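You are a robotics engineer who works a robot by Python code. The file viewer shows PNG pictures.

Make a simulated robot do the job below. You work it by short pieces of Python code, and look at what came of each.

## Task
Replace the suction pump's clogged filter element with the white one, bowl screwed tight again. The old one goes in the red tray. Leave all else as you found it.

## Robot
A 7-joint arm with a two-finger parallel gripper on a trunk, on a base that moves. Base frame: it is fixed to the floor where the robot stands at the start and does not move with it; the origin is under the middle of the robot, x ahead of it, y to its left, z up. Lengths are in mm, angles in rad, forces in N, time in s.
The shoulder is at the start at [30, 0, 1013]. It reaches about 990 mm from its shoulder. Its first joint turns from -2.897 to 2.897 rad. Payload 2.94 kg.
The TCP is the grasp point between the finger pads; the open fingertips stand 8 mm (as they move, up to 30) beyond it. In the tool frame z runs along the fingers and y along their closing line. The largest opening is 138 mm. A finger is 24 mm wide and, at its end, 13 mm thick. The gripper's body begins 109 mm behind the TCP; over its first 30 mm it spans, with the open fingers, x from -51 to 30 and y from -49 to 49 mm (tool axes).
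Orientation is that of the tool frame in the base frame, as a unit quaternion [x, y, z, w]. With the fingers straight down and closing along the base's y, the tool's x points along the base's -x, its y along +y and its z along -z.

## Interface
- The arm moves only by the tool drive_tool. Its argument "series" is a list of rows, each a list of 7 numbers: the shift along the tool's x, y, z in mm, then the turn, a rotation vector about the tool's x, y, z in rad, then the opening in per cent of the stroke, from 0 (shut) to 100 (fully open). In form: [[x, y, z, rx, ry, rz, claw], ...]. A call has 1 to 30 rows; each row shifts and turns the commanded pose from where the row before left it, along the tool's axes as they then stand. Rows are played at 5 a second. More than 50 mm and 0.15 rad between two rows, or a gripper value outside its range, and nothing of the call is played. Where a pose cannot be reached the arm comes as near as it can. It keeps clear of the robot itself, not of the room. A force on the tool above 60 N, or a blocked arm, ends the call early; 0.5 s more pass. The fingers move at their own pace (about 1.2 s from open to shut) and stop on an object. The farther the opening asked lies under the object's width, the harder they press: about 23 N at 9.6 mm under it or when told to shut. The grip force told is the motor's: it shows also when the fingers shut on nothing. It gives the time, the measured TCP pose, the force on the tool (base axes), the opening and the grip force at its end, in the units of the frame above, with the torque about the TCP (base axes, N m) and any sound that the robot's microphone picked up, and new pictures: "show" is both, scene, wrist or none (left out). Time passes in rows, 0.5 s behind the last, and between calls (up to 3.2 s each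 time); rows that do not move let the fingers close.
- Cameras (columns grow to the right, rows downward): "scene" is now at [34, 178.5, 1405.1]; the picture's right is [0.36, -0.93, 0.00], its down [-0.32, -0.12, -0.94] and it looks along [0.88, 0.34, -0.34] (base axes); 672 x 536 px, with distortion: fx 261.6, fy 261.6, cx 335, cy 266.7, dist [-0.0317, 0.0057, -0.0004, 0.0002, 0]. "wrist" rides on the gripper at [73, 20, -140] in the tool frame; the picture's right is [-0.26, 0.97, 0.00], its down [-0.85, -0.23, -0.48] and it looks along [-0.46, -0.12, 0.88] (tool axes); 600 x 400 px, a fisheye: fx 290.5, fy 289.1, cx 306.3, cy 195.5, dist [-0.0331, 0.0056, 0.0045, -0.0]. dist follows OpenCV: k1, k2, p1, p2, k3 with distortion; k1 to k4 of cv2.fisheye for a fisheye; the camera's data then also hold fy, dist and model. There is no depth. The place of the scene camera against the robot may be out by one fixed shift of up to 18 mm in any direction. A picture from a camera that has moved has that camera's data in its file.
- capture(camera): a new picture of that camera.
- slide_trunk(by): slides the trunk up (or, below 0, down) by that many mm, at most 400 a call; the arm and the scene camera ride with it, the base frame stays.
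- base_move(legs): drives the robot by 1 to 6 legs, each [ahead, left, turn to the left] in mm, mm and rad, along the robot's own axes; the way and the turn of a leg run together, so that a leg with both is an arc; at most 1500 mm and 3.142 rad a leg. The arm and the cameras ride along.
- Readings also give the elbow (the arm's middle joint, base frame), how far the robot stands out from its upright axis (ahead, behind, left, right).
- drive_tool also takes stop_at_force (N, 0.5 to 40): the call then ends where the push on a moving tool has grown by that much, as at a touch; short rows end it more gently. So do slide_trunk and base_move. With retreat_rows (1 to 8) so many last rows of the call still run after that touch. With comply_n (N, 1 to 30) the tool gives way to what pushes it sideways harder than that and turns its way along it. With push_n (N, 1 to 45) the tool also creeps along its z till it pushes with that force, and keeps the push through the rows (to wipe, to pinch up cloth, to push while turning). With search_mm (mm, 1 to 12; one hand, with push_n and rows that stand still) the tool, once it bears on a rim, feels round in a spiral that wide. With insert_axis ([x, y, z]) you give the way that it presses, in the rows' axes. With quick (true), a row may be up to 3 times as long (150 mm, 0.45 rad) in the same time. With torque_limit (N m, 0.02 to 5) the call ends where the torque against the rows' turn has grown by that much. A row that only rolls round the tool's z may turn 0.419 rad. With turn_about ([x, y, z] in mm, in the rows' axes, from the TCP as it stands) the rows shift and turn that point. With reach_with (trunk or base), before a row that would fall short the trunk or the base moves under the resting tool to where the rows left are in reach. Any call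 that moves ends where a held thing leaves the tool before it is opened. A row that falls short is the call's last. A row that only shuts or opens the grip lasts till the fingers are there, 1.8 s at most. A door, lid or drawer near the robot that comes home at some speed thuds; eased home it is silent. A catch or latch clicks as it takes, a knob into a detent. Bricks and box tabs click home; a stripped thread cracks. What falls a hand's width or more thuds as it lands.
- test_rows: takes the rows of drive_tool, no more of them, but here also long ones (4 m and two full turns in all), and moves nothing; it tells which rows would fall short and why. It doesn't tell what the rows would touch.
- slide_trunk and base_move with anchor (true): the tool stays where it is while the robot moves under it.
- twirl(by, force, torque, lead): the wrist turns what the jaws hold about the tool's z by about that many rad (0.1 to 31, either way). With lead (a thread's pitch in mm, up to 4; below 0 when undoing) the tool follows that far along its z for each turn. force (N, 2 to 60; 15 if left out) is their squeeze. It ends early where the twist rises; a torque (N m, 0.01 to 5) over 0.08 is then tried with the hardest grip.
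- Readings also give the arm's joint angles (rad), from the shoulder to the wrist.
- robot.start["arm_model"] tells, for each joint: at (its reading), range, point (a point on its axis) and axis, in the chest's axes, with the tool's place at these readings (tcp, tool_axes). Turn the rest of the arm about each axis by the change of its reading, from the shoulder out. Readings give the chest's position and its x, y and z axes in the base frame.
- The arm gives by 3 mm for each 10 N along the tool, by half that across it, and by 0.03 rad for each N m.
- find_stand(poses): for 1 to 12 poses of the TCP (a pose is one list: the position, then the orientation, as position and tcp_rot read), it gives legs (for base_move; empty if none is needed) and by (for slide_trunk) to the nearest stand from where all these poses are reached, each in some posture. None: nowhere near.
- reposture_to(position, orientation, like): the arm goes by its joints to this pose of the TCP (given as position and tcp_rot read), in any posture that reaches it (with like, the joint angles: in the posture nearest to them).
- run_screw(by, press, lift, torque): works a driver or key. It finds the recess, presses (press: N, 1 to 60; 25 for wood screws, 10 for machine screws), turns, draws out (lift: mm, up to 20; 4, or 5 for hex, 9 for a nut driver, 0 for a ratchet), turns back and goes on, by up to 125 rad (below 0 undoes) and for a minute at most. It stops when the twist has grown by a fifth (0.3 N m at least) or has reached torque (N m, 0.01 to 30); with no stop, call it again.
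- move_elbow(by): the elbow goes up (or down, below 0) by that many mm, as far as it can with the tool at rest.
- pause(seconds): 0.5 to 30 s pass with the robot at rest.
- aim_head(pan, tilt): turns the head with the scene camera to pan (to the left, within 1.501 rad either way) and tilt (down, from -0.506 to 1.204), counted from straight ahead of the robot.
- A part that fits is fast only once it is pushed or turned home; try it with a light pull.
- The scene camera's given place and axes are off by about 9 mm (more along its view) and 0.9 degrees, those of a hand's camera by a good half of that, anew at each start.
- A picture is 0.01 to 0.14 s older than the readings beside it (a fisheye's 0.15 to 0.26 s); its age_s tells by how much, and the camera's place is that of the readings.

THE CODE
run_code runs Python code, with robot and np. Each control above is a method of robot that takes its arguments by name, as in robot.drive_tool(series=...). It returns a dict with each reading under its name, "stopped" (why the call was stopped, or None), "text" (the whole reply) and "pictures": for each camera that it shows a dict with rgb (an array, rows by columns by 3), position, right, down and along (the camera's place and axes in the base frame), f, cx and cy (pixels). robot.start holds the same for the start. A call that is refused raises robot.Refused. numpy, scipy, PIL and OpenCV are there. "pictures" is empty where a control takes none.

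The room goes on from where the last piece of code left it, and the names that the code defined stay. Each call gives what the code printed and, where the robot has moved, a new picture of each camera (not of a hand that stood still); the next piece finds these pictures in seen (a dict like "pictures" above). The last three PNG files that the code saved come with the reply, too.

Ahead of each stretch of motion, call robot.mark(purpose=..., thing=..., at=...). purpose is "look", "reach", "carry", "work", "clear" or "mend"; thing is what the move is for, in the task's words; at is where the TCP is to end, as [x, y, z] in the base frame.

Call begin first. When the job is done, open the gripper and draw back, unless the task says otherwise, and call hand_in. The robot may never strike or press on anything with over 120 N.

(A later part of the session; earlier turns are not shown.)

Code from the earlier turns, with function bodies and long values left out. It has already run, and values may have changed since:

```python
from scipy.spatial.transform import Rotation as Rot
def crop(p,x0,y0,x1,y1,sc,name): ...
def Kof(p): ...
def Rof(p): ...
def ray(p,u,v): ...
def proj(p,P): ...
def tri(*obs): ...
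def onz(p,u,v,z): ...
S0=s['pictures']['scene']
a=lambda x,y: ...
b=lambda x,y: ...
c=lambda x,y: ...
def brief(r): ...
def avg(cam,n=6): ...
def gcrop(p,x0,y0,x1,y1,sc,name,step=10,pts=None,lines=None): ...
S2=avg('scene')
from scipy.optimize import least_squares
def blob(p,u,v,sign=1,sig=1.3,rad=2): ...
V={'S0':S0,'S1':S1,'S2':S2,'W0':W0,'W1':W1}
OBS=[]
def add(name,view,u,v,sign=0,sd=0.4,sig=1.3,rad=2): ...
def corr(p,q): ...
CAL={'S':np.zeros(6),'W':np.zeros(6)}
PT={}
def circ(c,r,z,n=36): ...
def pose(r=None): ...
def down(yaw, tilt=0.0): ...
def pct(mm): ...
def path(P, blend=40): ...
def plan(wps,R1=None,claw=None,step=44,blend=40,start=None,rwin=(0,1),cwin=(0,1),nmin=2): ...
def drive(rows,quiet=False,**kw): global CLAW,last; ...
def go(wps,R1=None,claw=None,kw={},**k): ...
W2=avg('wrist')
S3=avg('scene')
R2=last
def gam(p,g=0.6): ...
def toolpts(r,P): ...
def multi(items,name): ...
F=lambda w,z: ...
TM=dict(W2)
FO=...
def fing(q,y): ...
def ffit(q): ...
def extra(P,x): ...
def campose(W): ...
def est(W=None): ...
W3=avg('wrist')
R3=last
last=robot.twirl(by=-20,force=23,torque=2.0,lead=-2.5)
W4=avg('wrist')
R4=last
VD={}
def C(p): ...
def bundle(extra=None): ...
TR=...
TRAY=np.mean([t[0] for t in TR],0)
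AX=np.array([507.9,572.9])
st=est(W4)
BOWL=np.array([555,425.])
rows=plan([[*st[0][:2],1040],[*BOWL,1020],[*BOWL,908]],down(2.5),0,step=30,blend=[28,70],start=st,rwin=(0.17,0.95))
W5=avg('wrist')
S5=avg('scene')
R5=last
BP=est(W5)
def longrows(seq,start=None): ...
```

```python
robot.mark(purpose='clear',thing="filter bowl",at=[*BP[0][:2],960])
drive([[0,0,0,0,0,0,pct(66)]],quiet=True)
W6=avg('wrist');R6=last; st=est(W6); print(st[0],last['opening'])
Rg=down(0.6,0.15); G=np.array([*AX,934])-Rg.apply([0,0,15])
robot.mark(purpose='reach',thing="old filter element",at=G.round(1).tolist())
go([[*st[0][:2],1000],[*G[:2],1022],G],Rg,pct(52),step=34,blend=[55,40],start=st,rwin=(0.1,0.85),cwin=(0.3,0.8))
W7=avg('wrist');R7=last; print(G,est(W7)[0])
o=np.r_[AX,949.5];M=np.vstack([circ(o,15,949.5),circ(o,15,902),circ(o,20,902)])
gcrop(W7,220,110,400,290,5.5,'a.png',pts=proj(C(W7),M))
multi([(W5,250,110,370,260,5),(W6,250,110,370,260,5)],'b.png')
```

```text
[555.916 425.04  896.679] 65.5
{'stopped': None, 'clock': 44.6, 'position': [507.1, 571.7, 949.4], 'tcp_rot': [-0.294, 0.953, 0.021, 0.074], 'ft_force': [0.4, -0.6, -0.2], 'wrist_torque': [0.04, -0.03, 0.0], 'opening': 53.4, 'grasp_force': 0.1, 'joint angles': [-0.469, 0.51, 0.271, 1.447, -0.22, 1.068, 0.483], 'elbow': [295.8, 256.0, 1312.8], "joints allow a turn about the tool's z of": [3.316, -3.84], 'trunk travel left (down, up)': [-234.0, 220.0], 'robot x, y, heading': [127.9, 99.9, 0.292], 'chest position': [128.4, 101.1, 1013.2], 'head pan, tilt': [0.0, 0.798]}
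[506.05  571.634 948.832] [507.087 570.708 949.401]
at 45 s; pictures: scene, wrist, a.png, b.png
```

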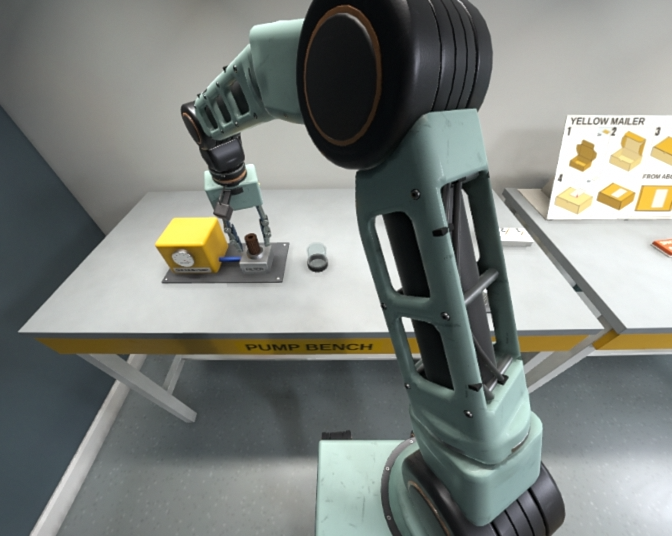

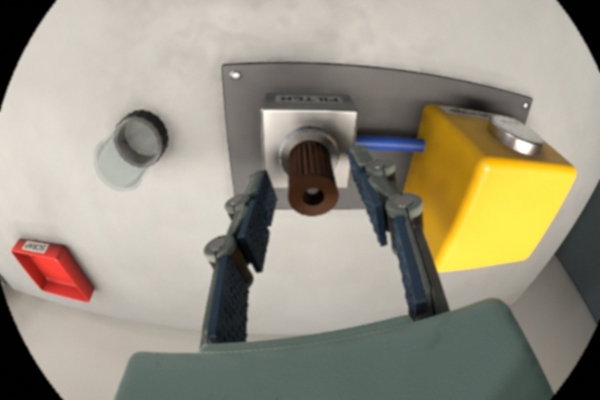

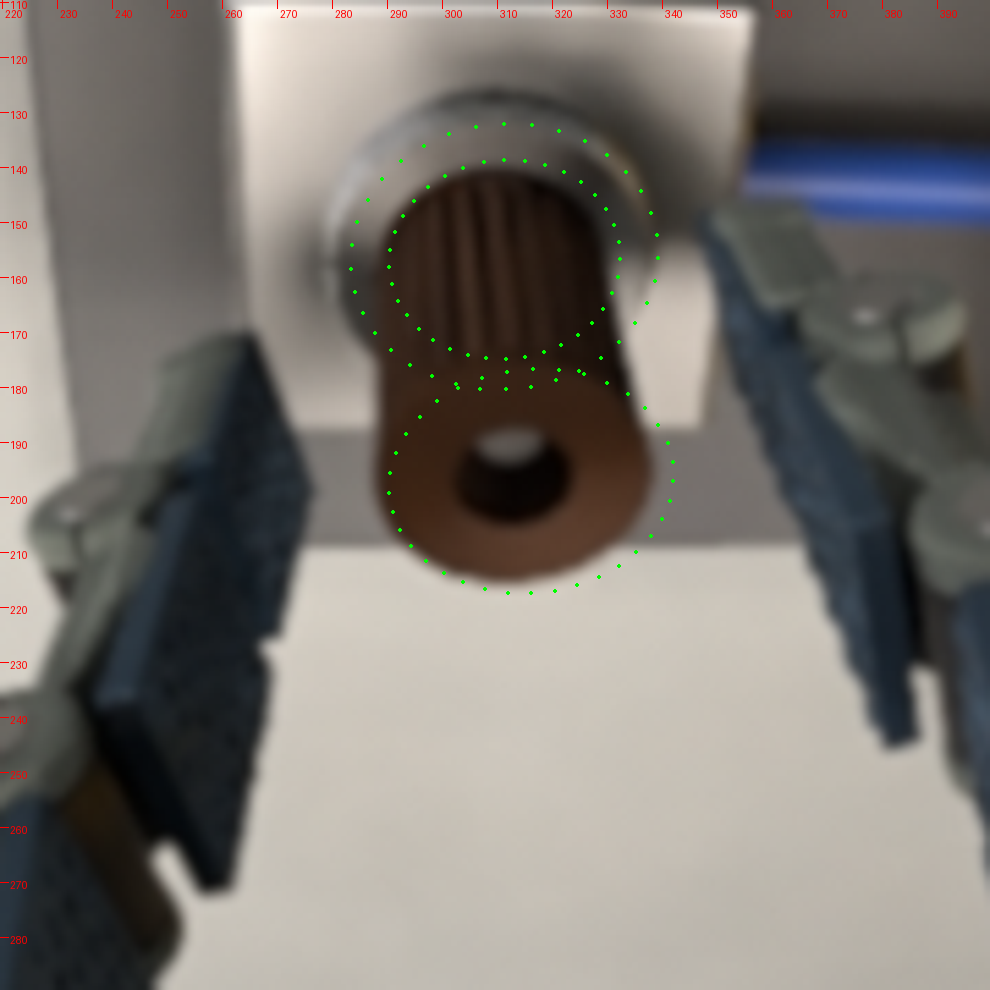

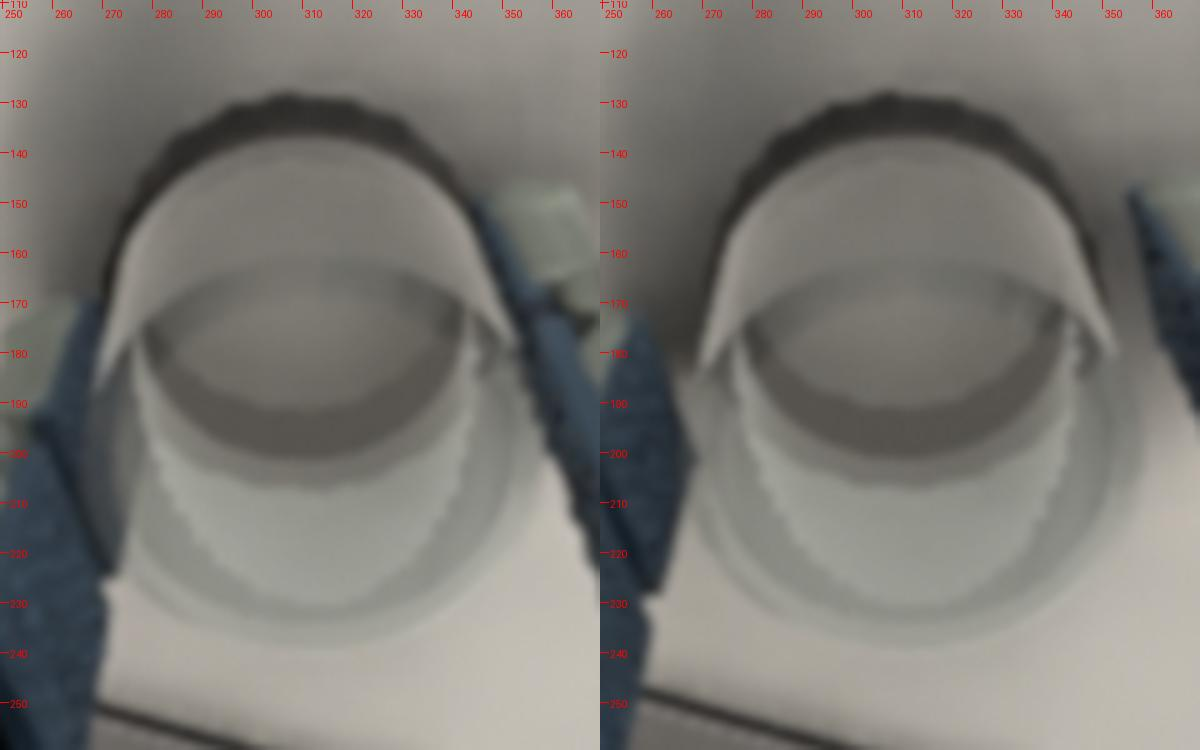

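```python
drive([[0,0,0,0,0,0,0]])
W8=avg('wrist');R8=last; st=est(W8); print(st[0])
robot.mark(purpose='work',thing="old filter element (pull off its post)",at=[*st[0][:2].round(1),1008])
go([[*st[0][:2],1008]],Rg,0,step=12,start=(st[0],Rg))
W9=avg('wrist');S9=avg('scene');R9=last
multi([(W8,250,100,370,250,5),(W9,250,100,370,250,5)],'b.png')
gcrop(S9,210,190,290,280,10,'a.png')
```

```text
{'stopped': None, 'clock': 45.4, 'position': [507.0, 572.0, 949.3], 'tcp_rot': [-0.294, 0.953, 0.021, 0.074], 'ft_force': [-0.3, 0.5, 0.5], 'mean force': [-0.13, 0.22, 0.03], 'wrist_torque': [0.02, -0.02, -0.02], 'opening': 29.2, 'grasp_force': 22.6, 'joint angles': [-0.471, 0.51, 0.271, 1.447, -0.22, 1.068, 0.483], 'elbow': [300.5, 260.4, 1309.3], "joints allow a turn about the tool's z of": [3.316, -3.84], 'trunk travel left (down, up)': [-234.0, 220.0], 'robot x, y, heading': [127.9, 99.9, 0.292], 'chest position': [128.4, 101.2, 1013.2], 'head pan, tilt': [0.0, 0.798]}
[506.944 571.035 949.263]
{'stopped': None, 'clock': 47.3, 'position': [504.8, 571.9, 1008.2], 'tcp_rot': [-0.294, 0.953, 0.021, 0.074], 'ft_force': [0.6, -0.4, -0.1], 'wrist_torque': [-0.02, 0.01, 0.0], 'opening': 29.2, 'grasp_force': 23.1, 'joint angles': [-0.473, 0.471, 0.279, 1.333, -0.201, 1.216, 0.461], 'elbow': [291.9, 251.4, 1320.2], "joints allow a turn about the tool's z of": [2.793, -3.84], 'trunk travel left (down, up)': [-234.0, 220.0], 'robot x, y, heading': [127.9, 99.9, 0.292], 'chest position': [128.4, 101.1, 1013.2], 'head pan, tilt': [0.0, 0.798]}
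at 47 s; pictures: scene, wrist, b.png, a.png
```

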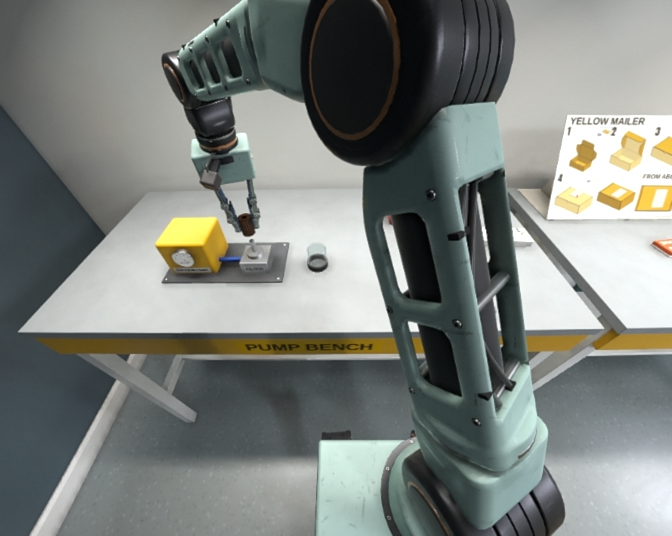

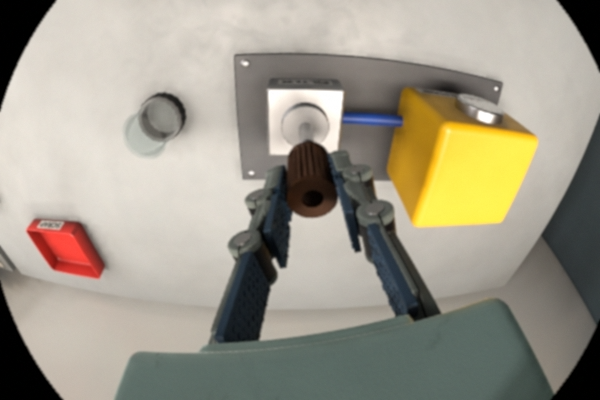

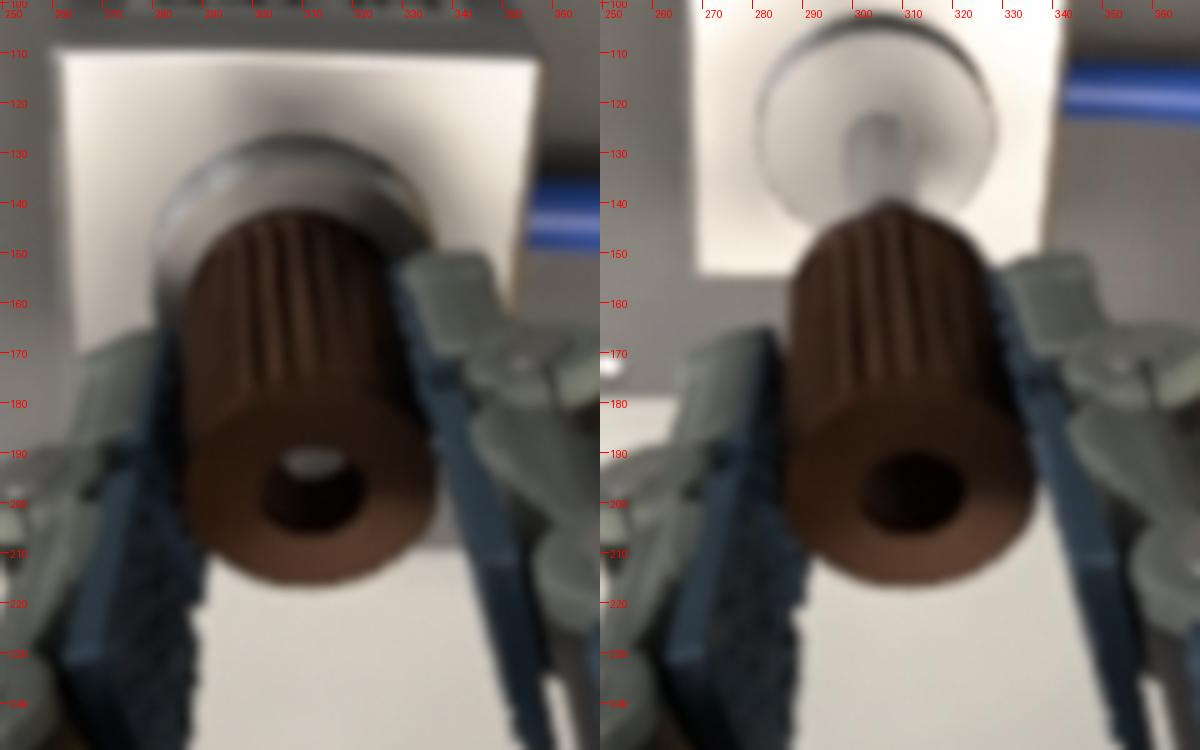

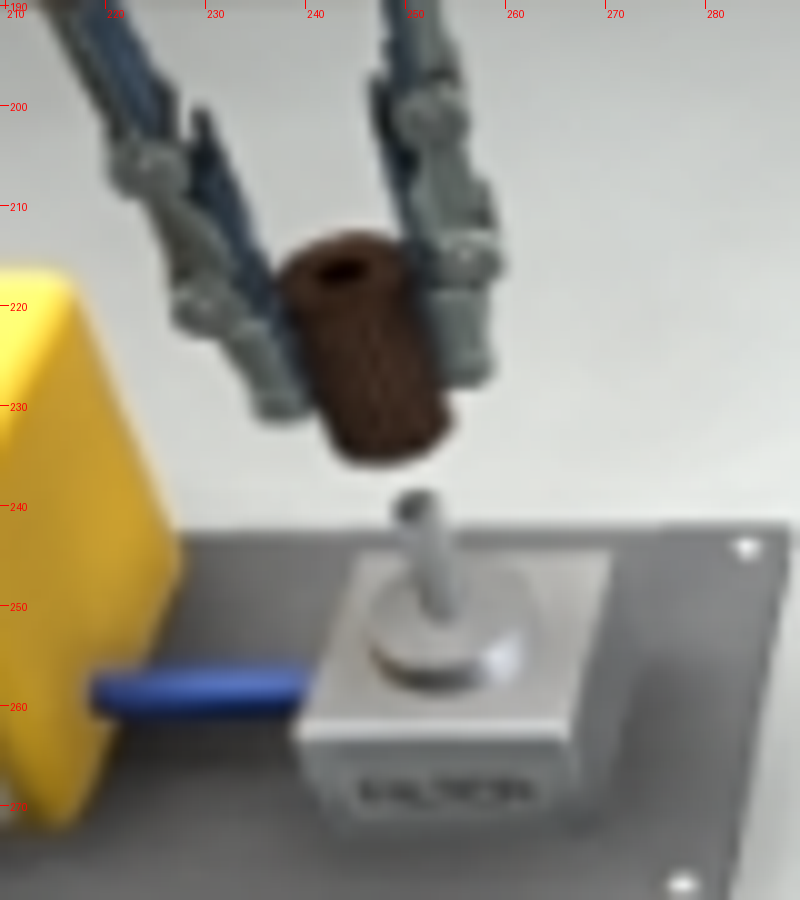

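```python
st=est(W9); Rt=down(0.25,0.15); T=np.array([848,212.])
rows=plan([[*T,990],[*T,908]],Rt,0,step=42,blend=55,start=(st[0],Rg))
print(len(rows),robot.test_rows(series=rows)['text'])
robot.mark(purpose='carry',thing="old filter element",at=[*T,897])
drive(rows)
def wrows(R,d,n,claw): return [[*R.inv().apply(d),0,0,0,claw]]*n
if not last['stopped']:
    drive(wrows(Rt,[0,0,-3],2,0)+wrows(Rt,[0,0,-1.5],9,0),stop_at_force=2.5)
W10=avg('wrist');S10=avg('scene');R10=last
multi([(W9,250,100,370,250,5),(W10,250,100,370,250,5)],'b.png')
```

```text
16 every row is in reach
{'stopped': None, 'clock': 51.0, 'position': [846.0, 210.4, 908.6], 'tcp_rot': [-0.122, 0.989, 0.008, 0.079], 'ft_force': [-0.1, 0.6, -0.9], 'wrist_torque': [-0.03, 0.02, 0.0], 'opening': 29.2, 'grasp_force': 22.7, 'joint angles': [0.185, 0.902, 0.082, 0.859, -0.056, 1.222, -0.079], 'elbow': [461.1, 145.7, 1208.5], "joints allow a turn about the tool's z of": [3.316, -3.142], 'trunk travel left (down, up)': [-234.0, 220.0], 'robot x, y, heading': [127.9, 99.9, 0.292], 'chest position': [128.4, 101.1, 1013.2], 'head pan, tilt': [0.0, 0.798]}
{'stopped': "stopped in row 7: the force on the tool changed by as much as was asked; the commanded pose now lies on the row's line, as far along as the tool got", 'clock': 53.0, 'position': [847.8, 210.3, 897.7], 'tcp_rot': [-0.122, 0.989, 0.009, 0.079], 'ft_force': [-0.3, 1.0, 0.1], 'wrist_torque': [-0.01, 0.0, -0.03], 'opening': 29.2, 'grasp_force': 22.8, 'joint angles': [0.185, 0.911, 0.08, 0.876, -0.056, 1.197, -0.079], 'elbow': [459.8, 143.4, 1210.1], "joints allow a turn about the tool's z of": [3.316, -3.142], 'trunk travel left (down, up)': [-234.0, 220.0], 'robot x, y, heading': [127.9, 99.9, 0.292], 'chest position': [128.4, 101.1, 1013.2], 'head pan, tilt':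 [0.0, 0.798], 'stopped in row 7': "the force on the tool changed by as much as was asked; the commanded pose now lies on the row's line, as far along as the tool got"}
at 53 s; pictures: scene, wrist, b.png
```

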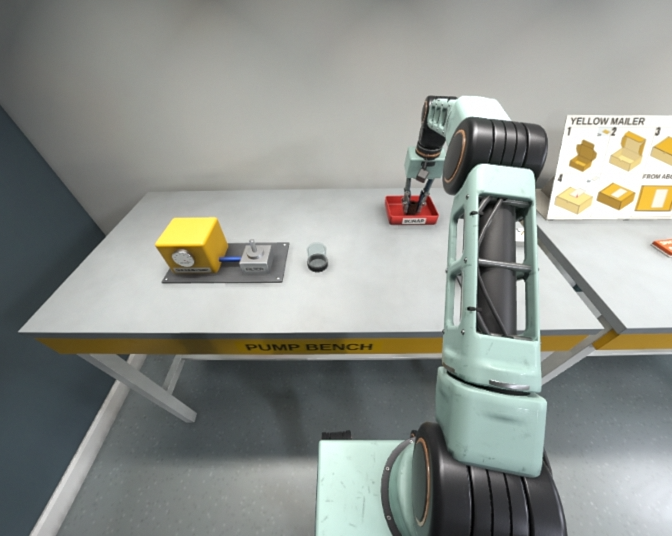

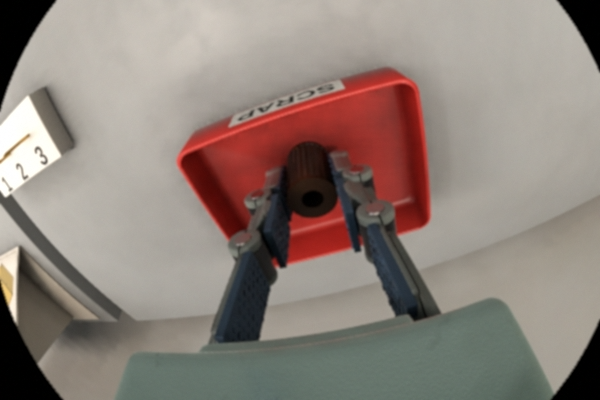

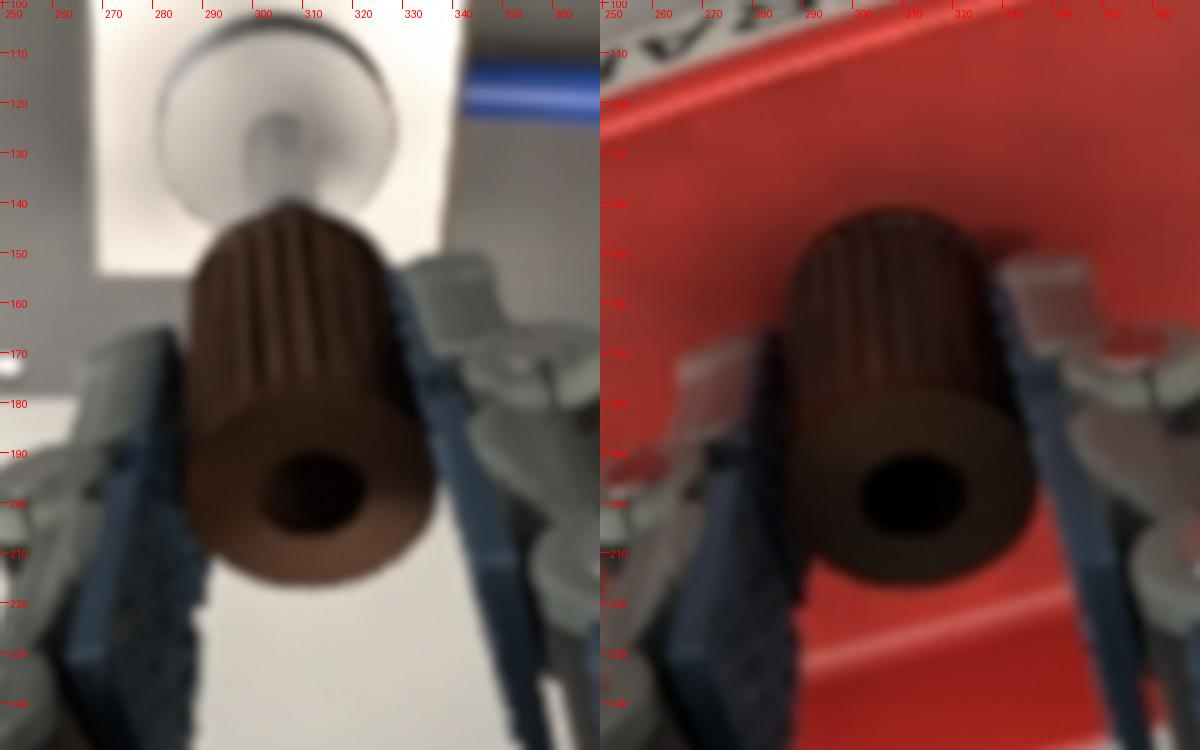

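```python
st=est(W10)
robot.mark(purpose='clear',thing="old filter element",at=[*st[0][:2].round(1),960])
drive([[0,0,0,0,0,0,pct(52)]],quiet=True)
WH=PT['white'].copy()
robot.mark(purpose='reach',thing="white filter element",at=[*WH[:2].round(1),898])
rows=plan([[st[0][0]-6,st[0][1]-1,985],[*WH[:2],985],[*WH[:2],955]],down(0.29),pct(52),step=42,blend=[45,60],start=st,rwin=(0.2,0.9))
print(len(rows),robot.test_rows(series=rows)['text'])
drive(rows)
W11=avg('wrist');S11=avg('scene');R11=last
gcrop(W11,220,70,400,270,5,'a.png',pts=proj(C(W11),np.vstack([circ(WH,15,WH[2]),circ(WH,15,WH[2]-48),circ(PT['blue'],15,WH[2])])))
```

```text
13 every row is in reach
{'stopped': None, 'clock': 56.8, 'position': [540.8, 25.9, 958.2], 'tcp_rot': [-0.143, 0.99, 0.001, -0.003], 'ft_force': [-0.5, -0.2, 0.0], 'wrist_torque': [-0.02, 0.03, -0.01], 'opening': 52.3, 'grasp_force': 0.0, 'joint angles': [0.503, 0.103, -0.007, 1.97, 0.002, 1.073, -0.506], 'elbow': [224.4, 93.9, 1367.5], "joints allow a turn about the tool's z of": [3.491, -2.443], 'trunk travel left (down, up)': [-234.0, 220.0], 'robot x, y, heading': [127.9, 99.9, 0.292], 'chest position': [128.4, 101.1, 1013.2], 'head pan, tilt': [0.0, 0.798]}
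at 57 s; pictures: scene, wrist, a.png
```

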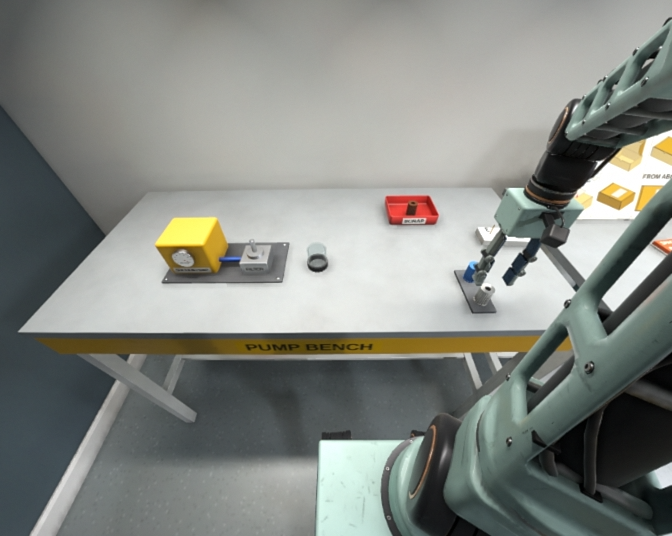

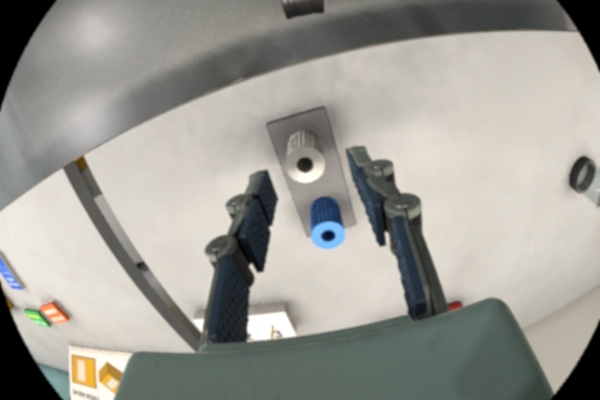

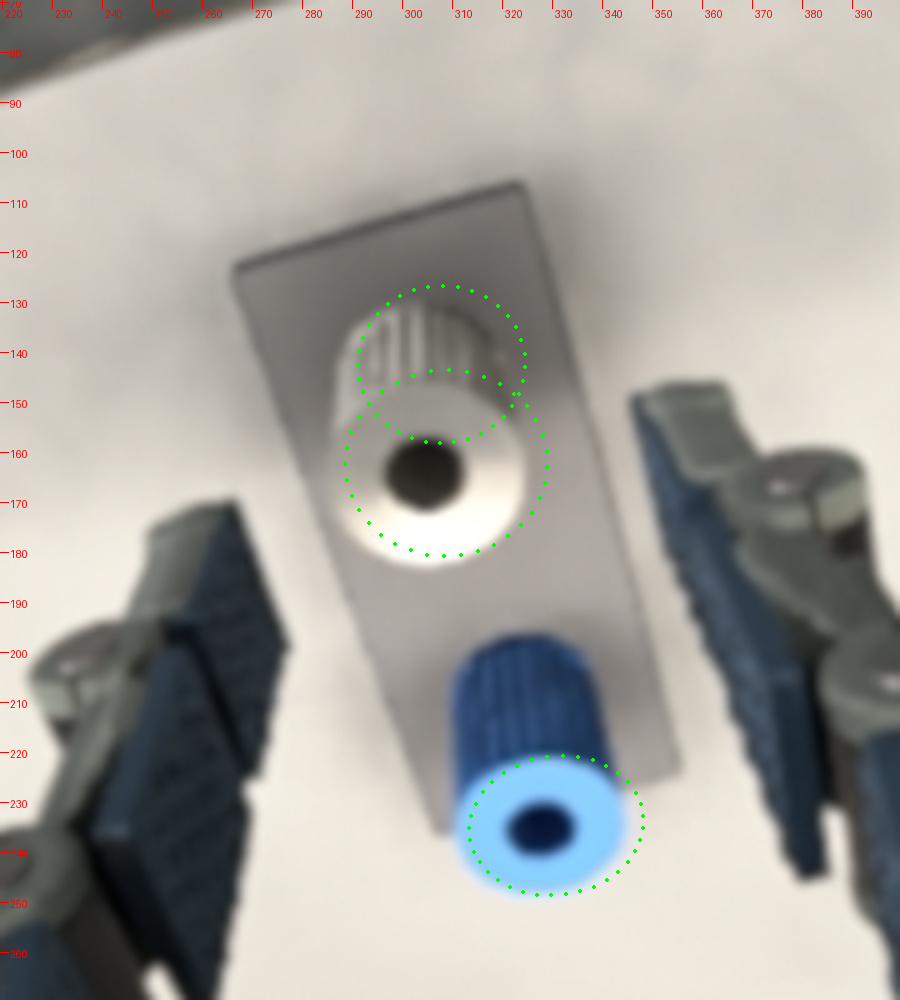

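```python
V['W11']=W11;V['W7']=W7;V['W9']=W9;V['W5']=W5;V['S3']=S3;V['S11']=S11
add('white','W11',304.6,164.2,sd=.3);add('blue','W11',327.8,235.3,sd=.3)
add('white','S11',488,288,-1);add('blue','S11',474.5,265,-1,sd=.8)
add('FR','S3',277.8,278.2,1);add('BR','S3',284.3,244.3,1)
add('FL','W7',526,104.5,1,sig=2);add('FR','W7',235,75,1,sig=2.5);add('old','W7',312.9,196.3);add('HFR','W7',261.5,110,sd=.7);add('HFL','W7',357.3,111.3,sd=.7);add('HBL','W7',347,187.5,sd=.7)
add('FL','W9',497,89,1,sig=2);add('FR','W9',245,63,1,sig=2);add('BR','W9',251.5,173,1,sig=1.6);add('HBR','W9',268.5,154.5,sd=.7)
add('BR','W5',186,237,1,sig=2);add('FR','W5',324,278.5,1,sig=2)
FO.append((52.3,[(345.3,148.5),(266.7,169),(353.5,181),(277.8,198.7)]))
def fing(q,y):
    cam=corr(TM,q); out=[]
    for i,(w,px) in enumerate(FO):
        P_=[[sx*y[0],sy*(w+y[1])/2,y[2+i]] for sx in(1,-1) for sy in(1,-1)]
        e=(proj(cam,P_)-px)/0.5
        if i==2: e[2]*=0
        out.append(e.ravel())
    out.append([(y[2]-8)/1.,y[1]/1.5]); return np.concatenate(out)
bundle(extra); print(ffit(CAL['W']),fing(CAL['W'],ffit(CAL['W'])))
def visposef(k):
    c=corr(V[k],CAL['W']+VD[k]); m=corr(TM,CAL['W']); R=Rot.from_matrix(Rof(c)@Rof(m).T); return c['position']-R.apply(m['position']),R
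for k,r_ in(('W2',R2),('W3',R3),('W4',R4),('W5',R5),('W7',R7),('W9',R9),('W11',R11)): print(k,visposef(k)[0],campose(V[k])[0],r_['position'])
```

```text
white S11 (488, 288) -> (487.24, 287.97)
blue S11 (474.5, 265) -> (475.4, 265.58)
FR S3 (277.8, 278.2) -> (277.85, 278.1)
BR S3 (284.3, 244.3) -> (284.15, 244.55)
FL W7 (526, 104.5) -> (524.96, 104.92)
FR W7 (235, 75) -> (235.12, 74.79)
FL W9 (497, 89) -> (495.52, 88.2)
FR W9 (245, 63) -> (244.91, 63.15)
BR W9 (251.5, 173) -> (250.97, 172.51)
BR W5 (186, 237) -> (185.85, 236.5)
FR W5 (324, 278.5) -> (323.7, 277.84)
cost 44.866188242944986 S [-0.656  6.378 -2.838 -0.012 -0.007  0.006] W [-4.097 -1.482 -7.844 -0.007  0.006  0.008] [0.312 0.548 0.962 0.002 0.001 0.001]
BR [600.4 539.8 854.5] [0.4 0.4 1.1]
FL [393.9 776.9 854.6] [0.5 0.7 1.1]
FR [477.3 502.2 854.5] [0.3 0.3 1.1]
HBL [529.9 613.6 893.9] [0.6 0.6 1.2]
HBR [549.3 550.2 893.9] [0.5 0.5 1.2]
HFL [466.4 594.4 893.9] [0.5 0.5 1.2]
HFR [485.9 530.2 893.9] [0.5 0.4 1.2]
TFL [ 171.9 1004.   846.9] [ 2.1 13.3 10.1]
blue [609.9  42.6 901.7] [1.1 0.6 1.6]
old [507.8 572.1 949.2] [0.3 0.3 1. ]
white [543.8  21.6 901.6] [0.9 0.6 1.6]
 big ('HFL', 'W1', 340, 249, 0.7) [-0.37   1.405]
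[11.89   0.975  8.166 27.13  29.312] [-0.215 -0.15  -0.319 -0.197 -0.211 -0.499 -0.527  0.67  -0.639  1.278 -0.319 -0.361 -0.828 -0.838  0.07   0.682  0.334 -0.157  0.    -0.374 -0.    -0.
 -0.069  0.324  0.166  0.65 ]
W2 [ 514.029  574.744 1009.339] [ 514.378  575.794 1009.313] [513.9, 575.3, 1009.2]
W3 [508.905 572.265 942.869] [508.905 571.652 943.215] [508.5, 573.2, 942.9]
W4 [507.245 572.035 951.85 ] [506.546 572.472 951.709] [508.0, 574.5, 951.6]
W5 [555.324 424.288 897.235] [555.43  424.801 897.567] [556.4, 425.3, 895.8]
W7 [506.766 570.601 950.103] [507.075 569.716 949.402] [507.1, 571.7, 949.4]
W9 [ 505.287  570.772 1007.926] [ 505.836  570.757 1008.817] [504.8, 571.9, 1008.2]
W11 [540.357  25.103 957.464] [540.232  24.863 957.369] [540.8, 25.9, 958.2]
at 57 s; pictures: none, as the robot has not moved
```

```python
st=visposef('W11'); WH=np.array([544.2,21.7])
robot.mark(purpose='reach',thing="white filter element",at=[*WH,898])
rows=plan([[*WH,935],[*WH,898]],down(0.29),pct(42),step=22,start=st)+[[0,0,0,0,0,0,0]]
drive(rows)
W12=avg('wrist');R12=last; print(est(W12)[0])
TC=corr(TM,CAL['W'])
def tcirc(x,y,z,r,n=36): return circ([x,y],r,z,n)
gcrop(W12,260,125,365,245,8,'a.png',pts=proj(TC,np.vstack([tcirc(0,0,-3,15),tcirc(0,0,-3,6),tcirc(0,0,43,15)])))
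```

```text
{'stopped': None, 'clock': 59.0, 'position': [543.8, 21.9, 897.4], 'tcp_rot': [-0.148, 0.989, 0.001, -0.001], 'ft_force': [0.8, -0.3, 0.4], 'wrist_torque': [0.0, 0.01, 0.01], 'opening': 30.0, 'grasp_force': 22.1, 'joint angles': [0.503, 0.195, -0.012, 2.046, 0.003, 0.906, -0.522], 'elbow': [260.7, 87.4, 1359.0], "joints allow a turn about the tool's z of": [3.665, -2.618], 'trunk travel left (down, up)': [-234.0, 220.0], 'robot x, y, heading': [127.9, 99.9, 0.292], 'chest position': [128.4, 101.1, 1013.2], 'head pan, tilt': [0.0, 0.798]}
[544.04   21.63  897.546]
at 59 s; pictures: scene, wrist, a.png
```

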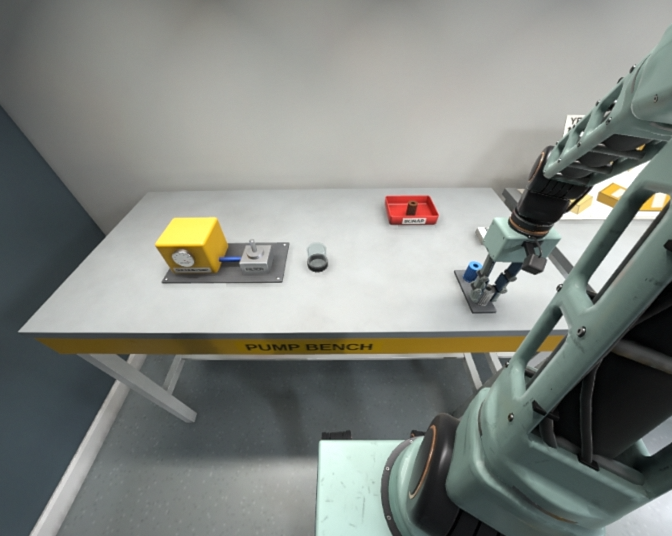

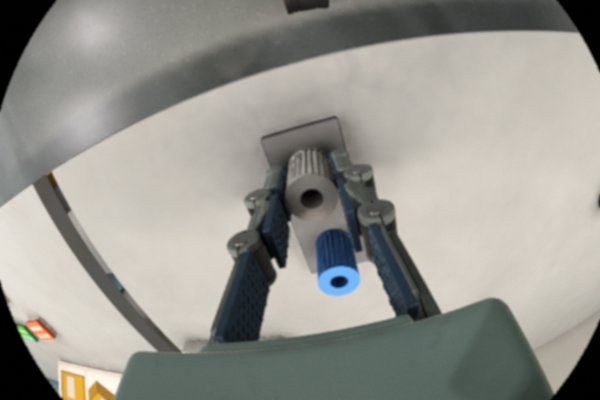

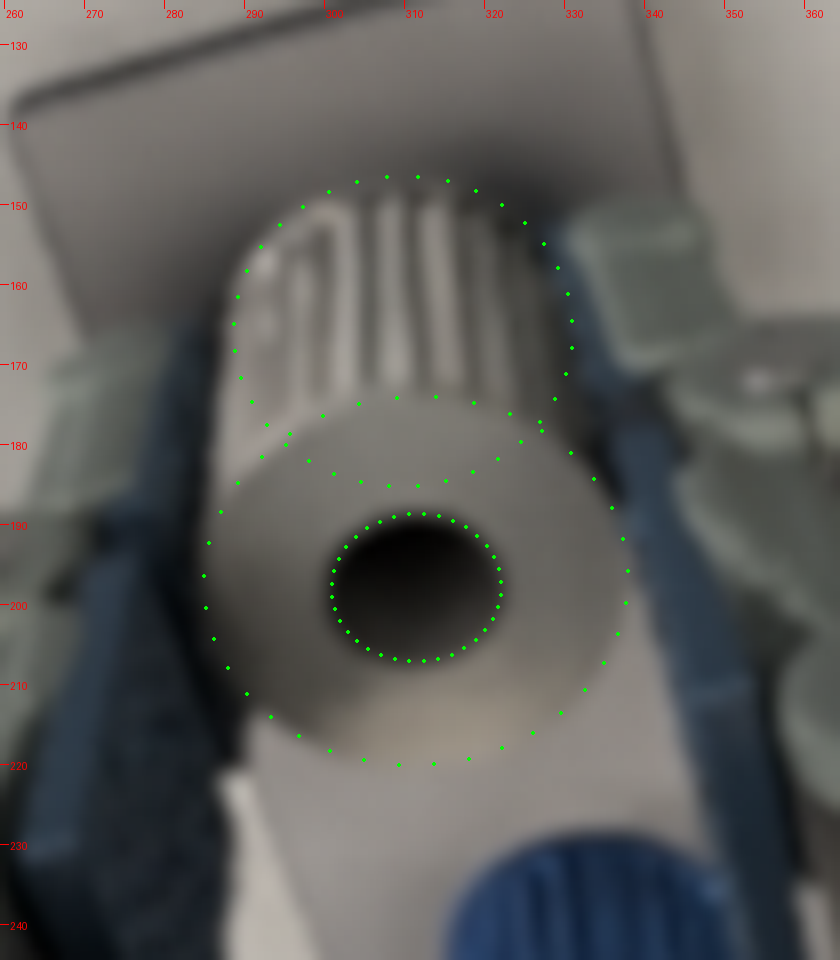

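```python
st=est(W12); AX=np.array([507.8,572.1])
rows=plan([[*st[0][:2],1000],[*AX,1025],[*AX,993]],down(0.6),0,step=43,blend=[65,45],start=st,rwin=(0.1,0.9))
print(len(rows),robot.test_rows(series=rows)['text'])
robot.mark(purpose='carry',thing="white filter element",at=[*AX,946])
drive(rows+[[0,0,0,0,0,0,0]])
W13=avg('wrist');S13=avg('scene');R13=last; print(est(W13)[0])
def vispose(W,names=('FL','FR','BR'),more=()):
    c=corr(W,CAL['W']); P_=[];U=[]
    for n in names:
        u=proj(c,PT[n])[0]; u2=blob(W,*u,1,2.0,4); P_.append(PT[n]);U.append(u2); print(n,u,np.array(u2))
    for n,u in more: P_.append(PT[n]);U.append(u)
    f=lambda d:np.r_[((proj(corr(W,CAL['W']+d),P_)-U)/0.3).ravel(),d/[.6,.6,.6,.0015,.0015,.0015]]
    o_=least_squares(f,np.zeros(6),x_scale='jac'); c=corr(W,CAL['W']+o_.x); m=corr(TM,CAL['W']); R=Rot.from_matrix(Rof(c)@Rof(m).T)
    print('res',o_.fun); return c['position']-R.apply(m['position']),R,c
vp=vispose(W13); print(vp[0],vp[1].as_quat(),'bottom',vp[0]+vp[1].apply([0,0,43]))
gcrop(W13,255,95,365,235,7,'a.png',pts=np.vstack([proj(TC,tcirc(0,0,-3,6)),proj(vp[2],circ(AX,20.5,903))]))
gcrop(S13,220,200,280,275,12,'b.png')
```

```text
18 every row is in reach
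{'stopped': None, 'clock': 63.0, 'position': [510.8, 573.4, 992.3], 'tcp_rot': [-0.296, 0.955, 0.001, 0.0], 'ft_force': [-0.7, 0.3, 0.2], 'wrist_torque': [0.02, -0.01, -0.01], 'opening': 30.0, 'grasp_force': 23.3, 'joint angles': [-0.375, 0.637, 0.445, 1.138, -0.26, 1.421, 0.471], 'elbow': [336.1, 270.8, 1286.7], "joints allow a turn about the tool's z of": [2.793, -3.84], 'trunk travel left (down, up)': [-234.0, 220.0], 'robot x, y, heading': [127.9, 99.9, 0.292], 'chest position': [128.4, 101.1, 1012.9], 'head pan, tilt': [0.0, 0.798]}
[510.789 573.097 991.985]
FL [504.368 105.774] [502.97 105.63]
FR [250.081  78.687] [250.75  78.94]
BR [253.732 194.756] [254.22 196.68]
res [ 2.863  1.155 -1.739  2.373 -0.528 -3.983 -1.002 -0.062 -1.19   1.32   0.708  1.779]
[510.299 572.177 992.129] [-0.295  0.955  0.002 -0.001] bottom [510.201 572.32  949.129]
at 63 s; pictures: scene, wrist, a.png, b.png
```

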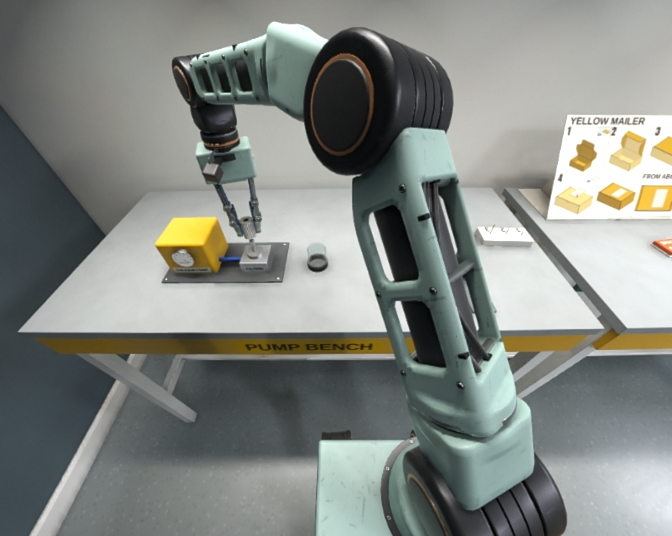

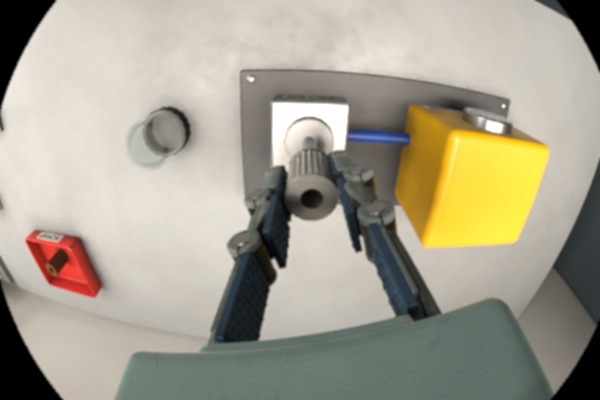

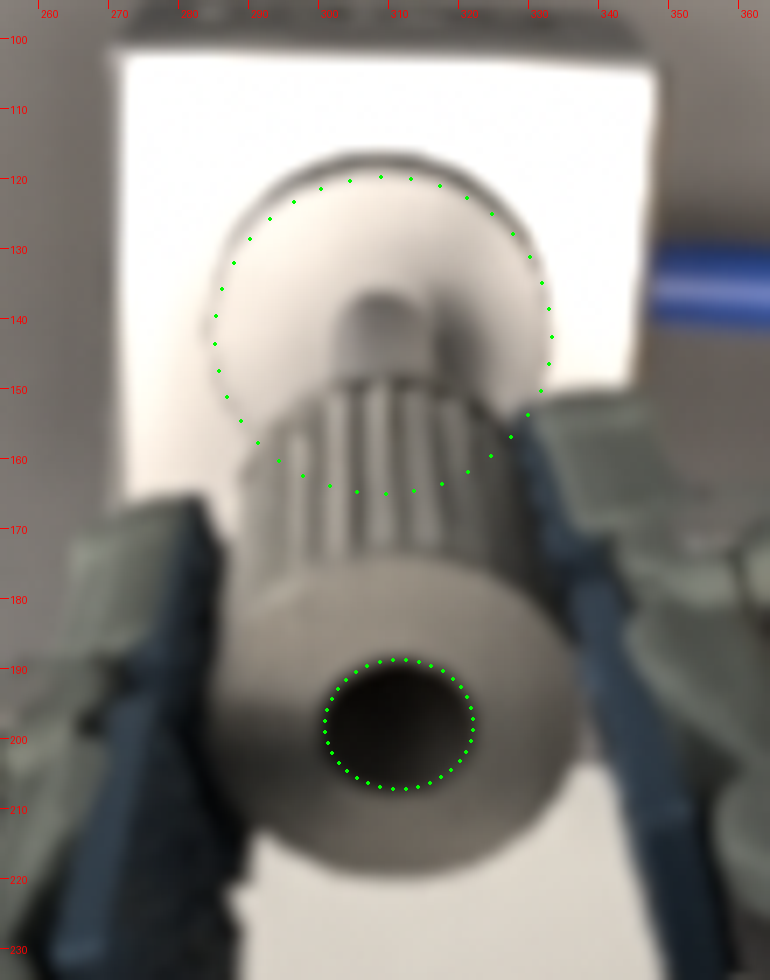

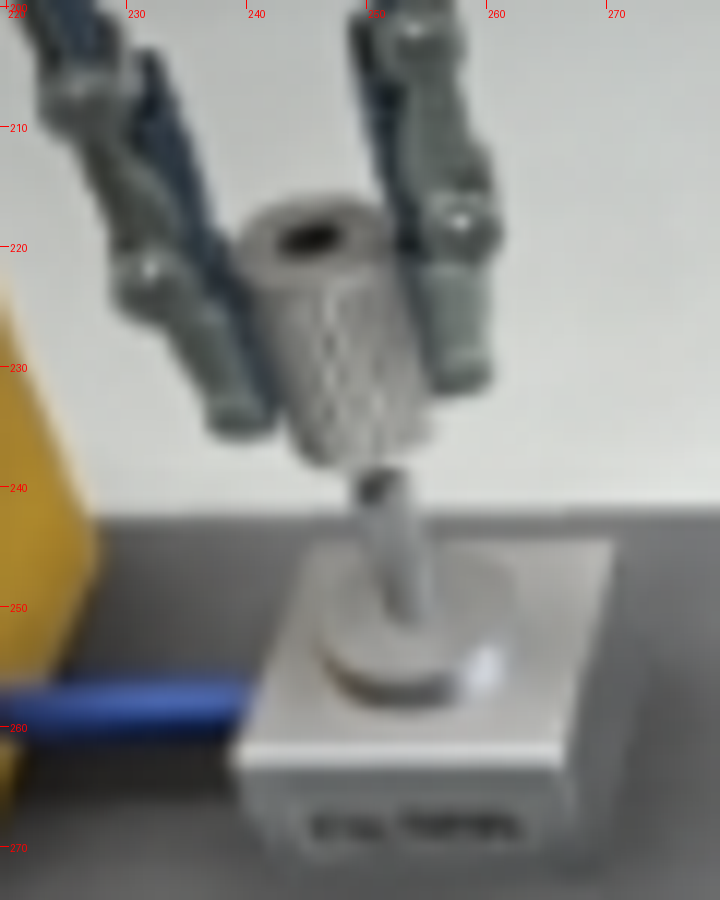

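```python
vp=vispose(W13,('FL','FR'),[('HFR',(271,102)),('HFL',(348.6,104.3))]); print(vp[0])
d=AX-(vp[0]+vp[1].apply([0,0,43]))[:2]; print(d)
Rw=vp[1]
robot.mark(purpose='carry',thing="white filter element",at=[*AX,946])
rows=wrows(Rw,[*(d*.7),-2],1,0)+wrows(Rw,[*(d*.3),-3],1,0)+wrows(Rw,[0,0,-3],4,0)+wrows(Rw,[0,0,-4.5],5,0)+wrows(Rw,[0,0,-2],7,0)
drive(rows,stop_at_force=5)
W14=avg('wrist');S14=avg('scene');R14=last; print(est(W14)[0])
gcrop(W14,255,95,365,235,7,'a.png',pts=proj(TC,tcirc(0,0,-3,6)))
gcrop(S14,220,200,280,275,12,'b.png')
```

```text
FL [504.368 105.774] [502.97 105.63]
FR [250.081  78.687] [250.75  78.94]
res [ 1.336  0.174 -1.47   0.102 -1.454 -1.072  1.899  0.905 -0.225  0.792 -2.819  0.119  0.383  0.449]
[510.403 572.618 993.373]
[-2.598 -0.63 ]
{'stopped': "stopped in row 8: the force on the tool changed by as much as was asked; the commanded pose now lies on the row's line, as far along as the tool got", 'clock': 65.1, 'position': [508.0, 572.0, 977.6], 'tcp_rot': [-0.297, 0.955, 0.002, 0.001], 'ft_force': [0.1, 1.1, 0.2], 'wrist_torque': [0.02, -0.02, 0.02], 'opening': 30.0, 'grasp_force': 22.7, 'joint angles': [-0.372, 0.628, 0.443, 1.192, -0.258, 1.37, 0.476], 'elbow': [332.2, 266.3, 1286.0], "joints allow a turn about the tool's z of": [2.793, -3.84], 'trunk travel left (down, up)': [-233.0, 220.0], 'robot x, y, heading': [127.9, 99.9, 0.292], 'chest position': [128.4, 101.1, 1012.8], 'head pan, tilt': [0.0, 0.798], 'stopped in row 8': "the force on the tool changed by as much as was asked; the commanded pose now lies on the row's line, as far along as the tool got"}
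[508.199 571.533 978.392]
at 65 s; pictures: scene, wrist, a.png, b.png
```

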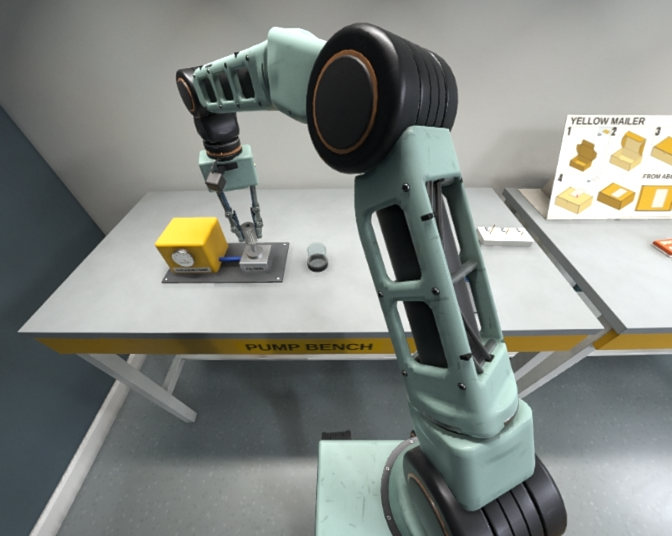

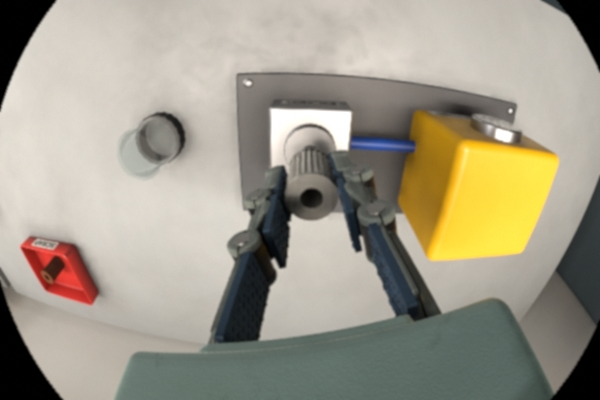

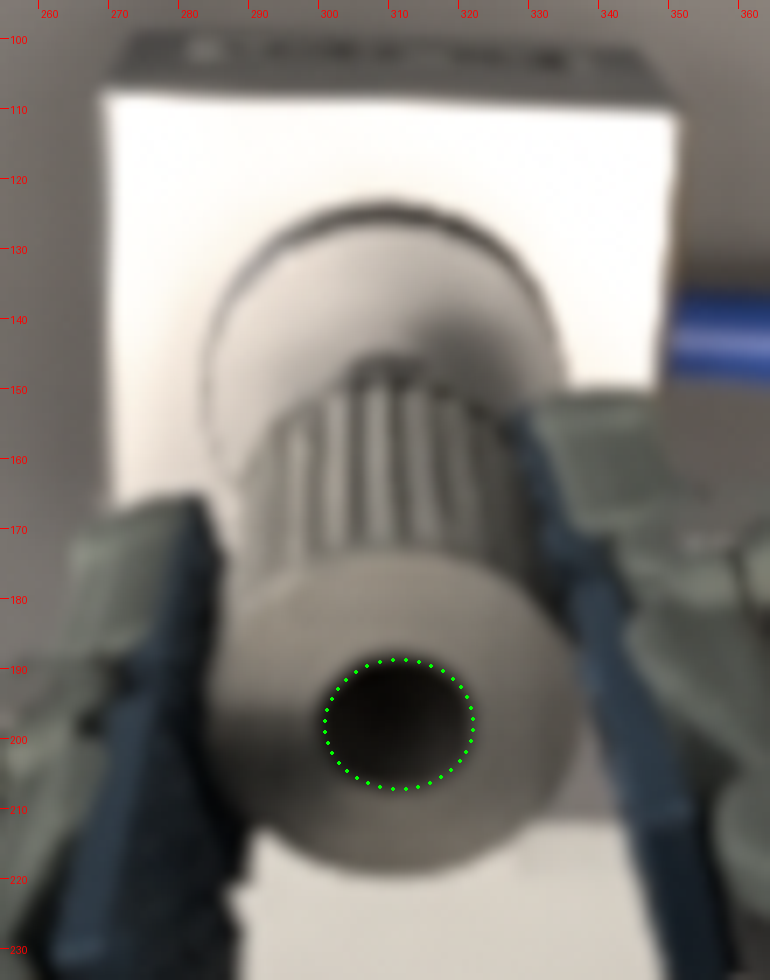

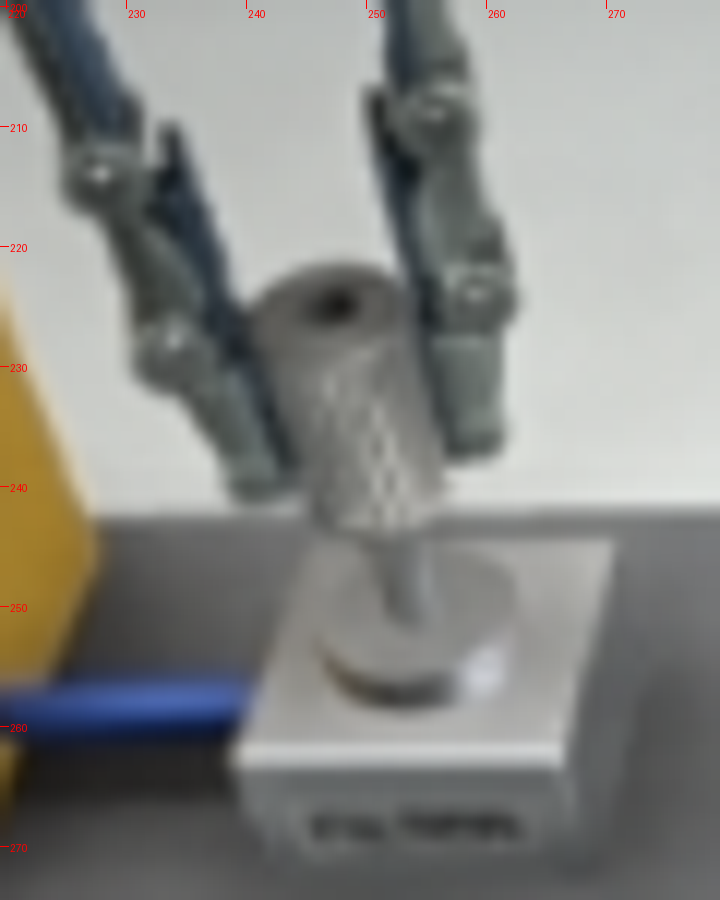

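```python
vp=vispose(W14,('FL','FR'),[('HFR',(269,107.6)),('HFL',(351.8,110.2))]); print(vp[0],vp[0]+vp[1].apply([0,0,42]))
print('post top',tri((C(W2),306.8,146.7),(C(W4),311.2,185.7),(C(W7),312.3,188.8)))
print('post top scene',tri((C(W2),306.8,146.7),(C(S3),250.8,240.0)))
pts=lambda P_:proj(C(P_),circ(AX,4.5,936,16))
multi([(W2,290,132,325,167,11,dict(pts=pts(W2))),(W4,294,172,329,207,11,dict(pts=pts(W4))),(gam(W7),295,175,330,210,11,dict(pts=pts(W7)))],'a.png')
gcrop(S11,235,228,275,268,20,'b.png',pts=proj(C(S3),np.vstack([circ(AX,4.5,936,12),circ(AX,5.5,903,12),circ(AX,20.5,903)])))
```

```text
FL [510.123 110.385] [509.92 110.39]
FR [248.334  82.488] [247.94  82.83]
res [-0.342 -0.105 -0.293 -0.484  0.129 -0.532  0.514  0.973  0.685 -0.101 -0.068  0.164  0.009  0.318]
[508.16  571.42  979.175] [508.231 571.664 937.175]
post top (array([508.1, 572.4, 940.8]), [0.1, 0.1, 0.1])
post top scene (array([507.9, 572.7, 940.1]), [0.5, 0.5])
at 65 s; pictures: a.png, b.png
```

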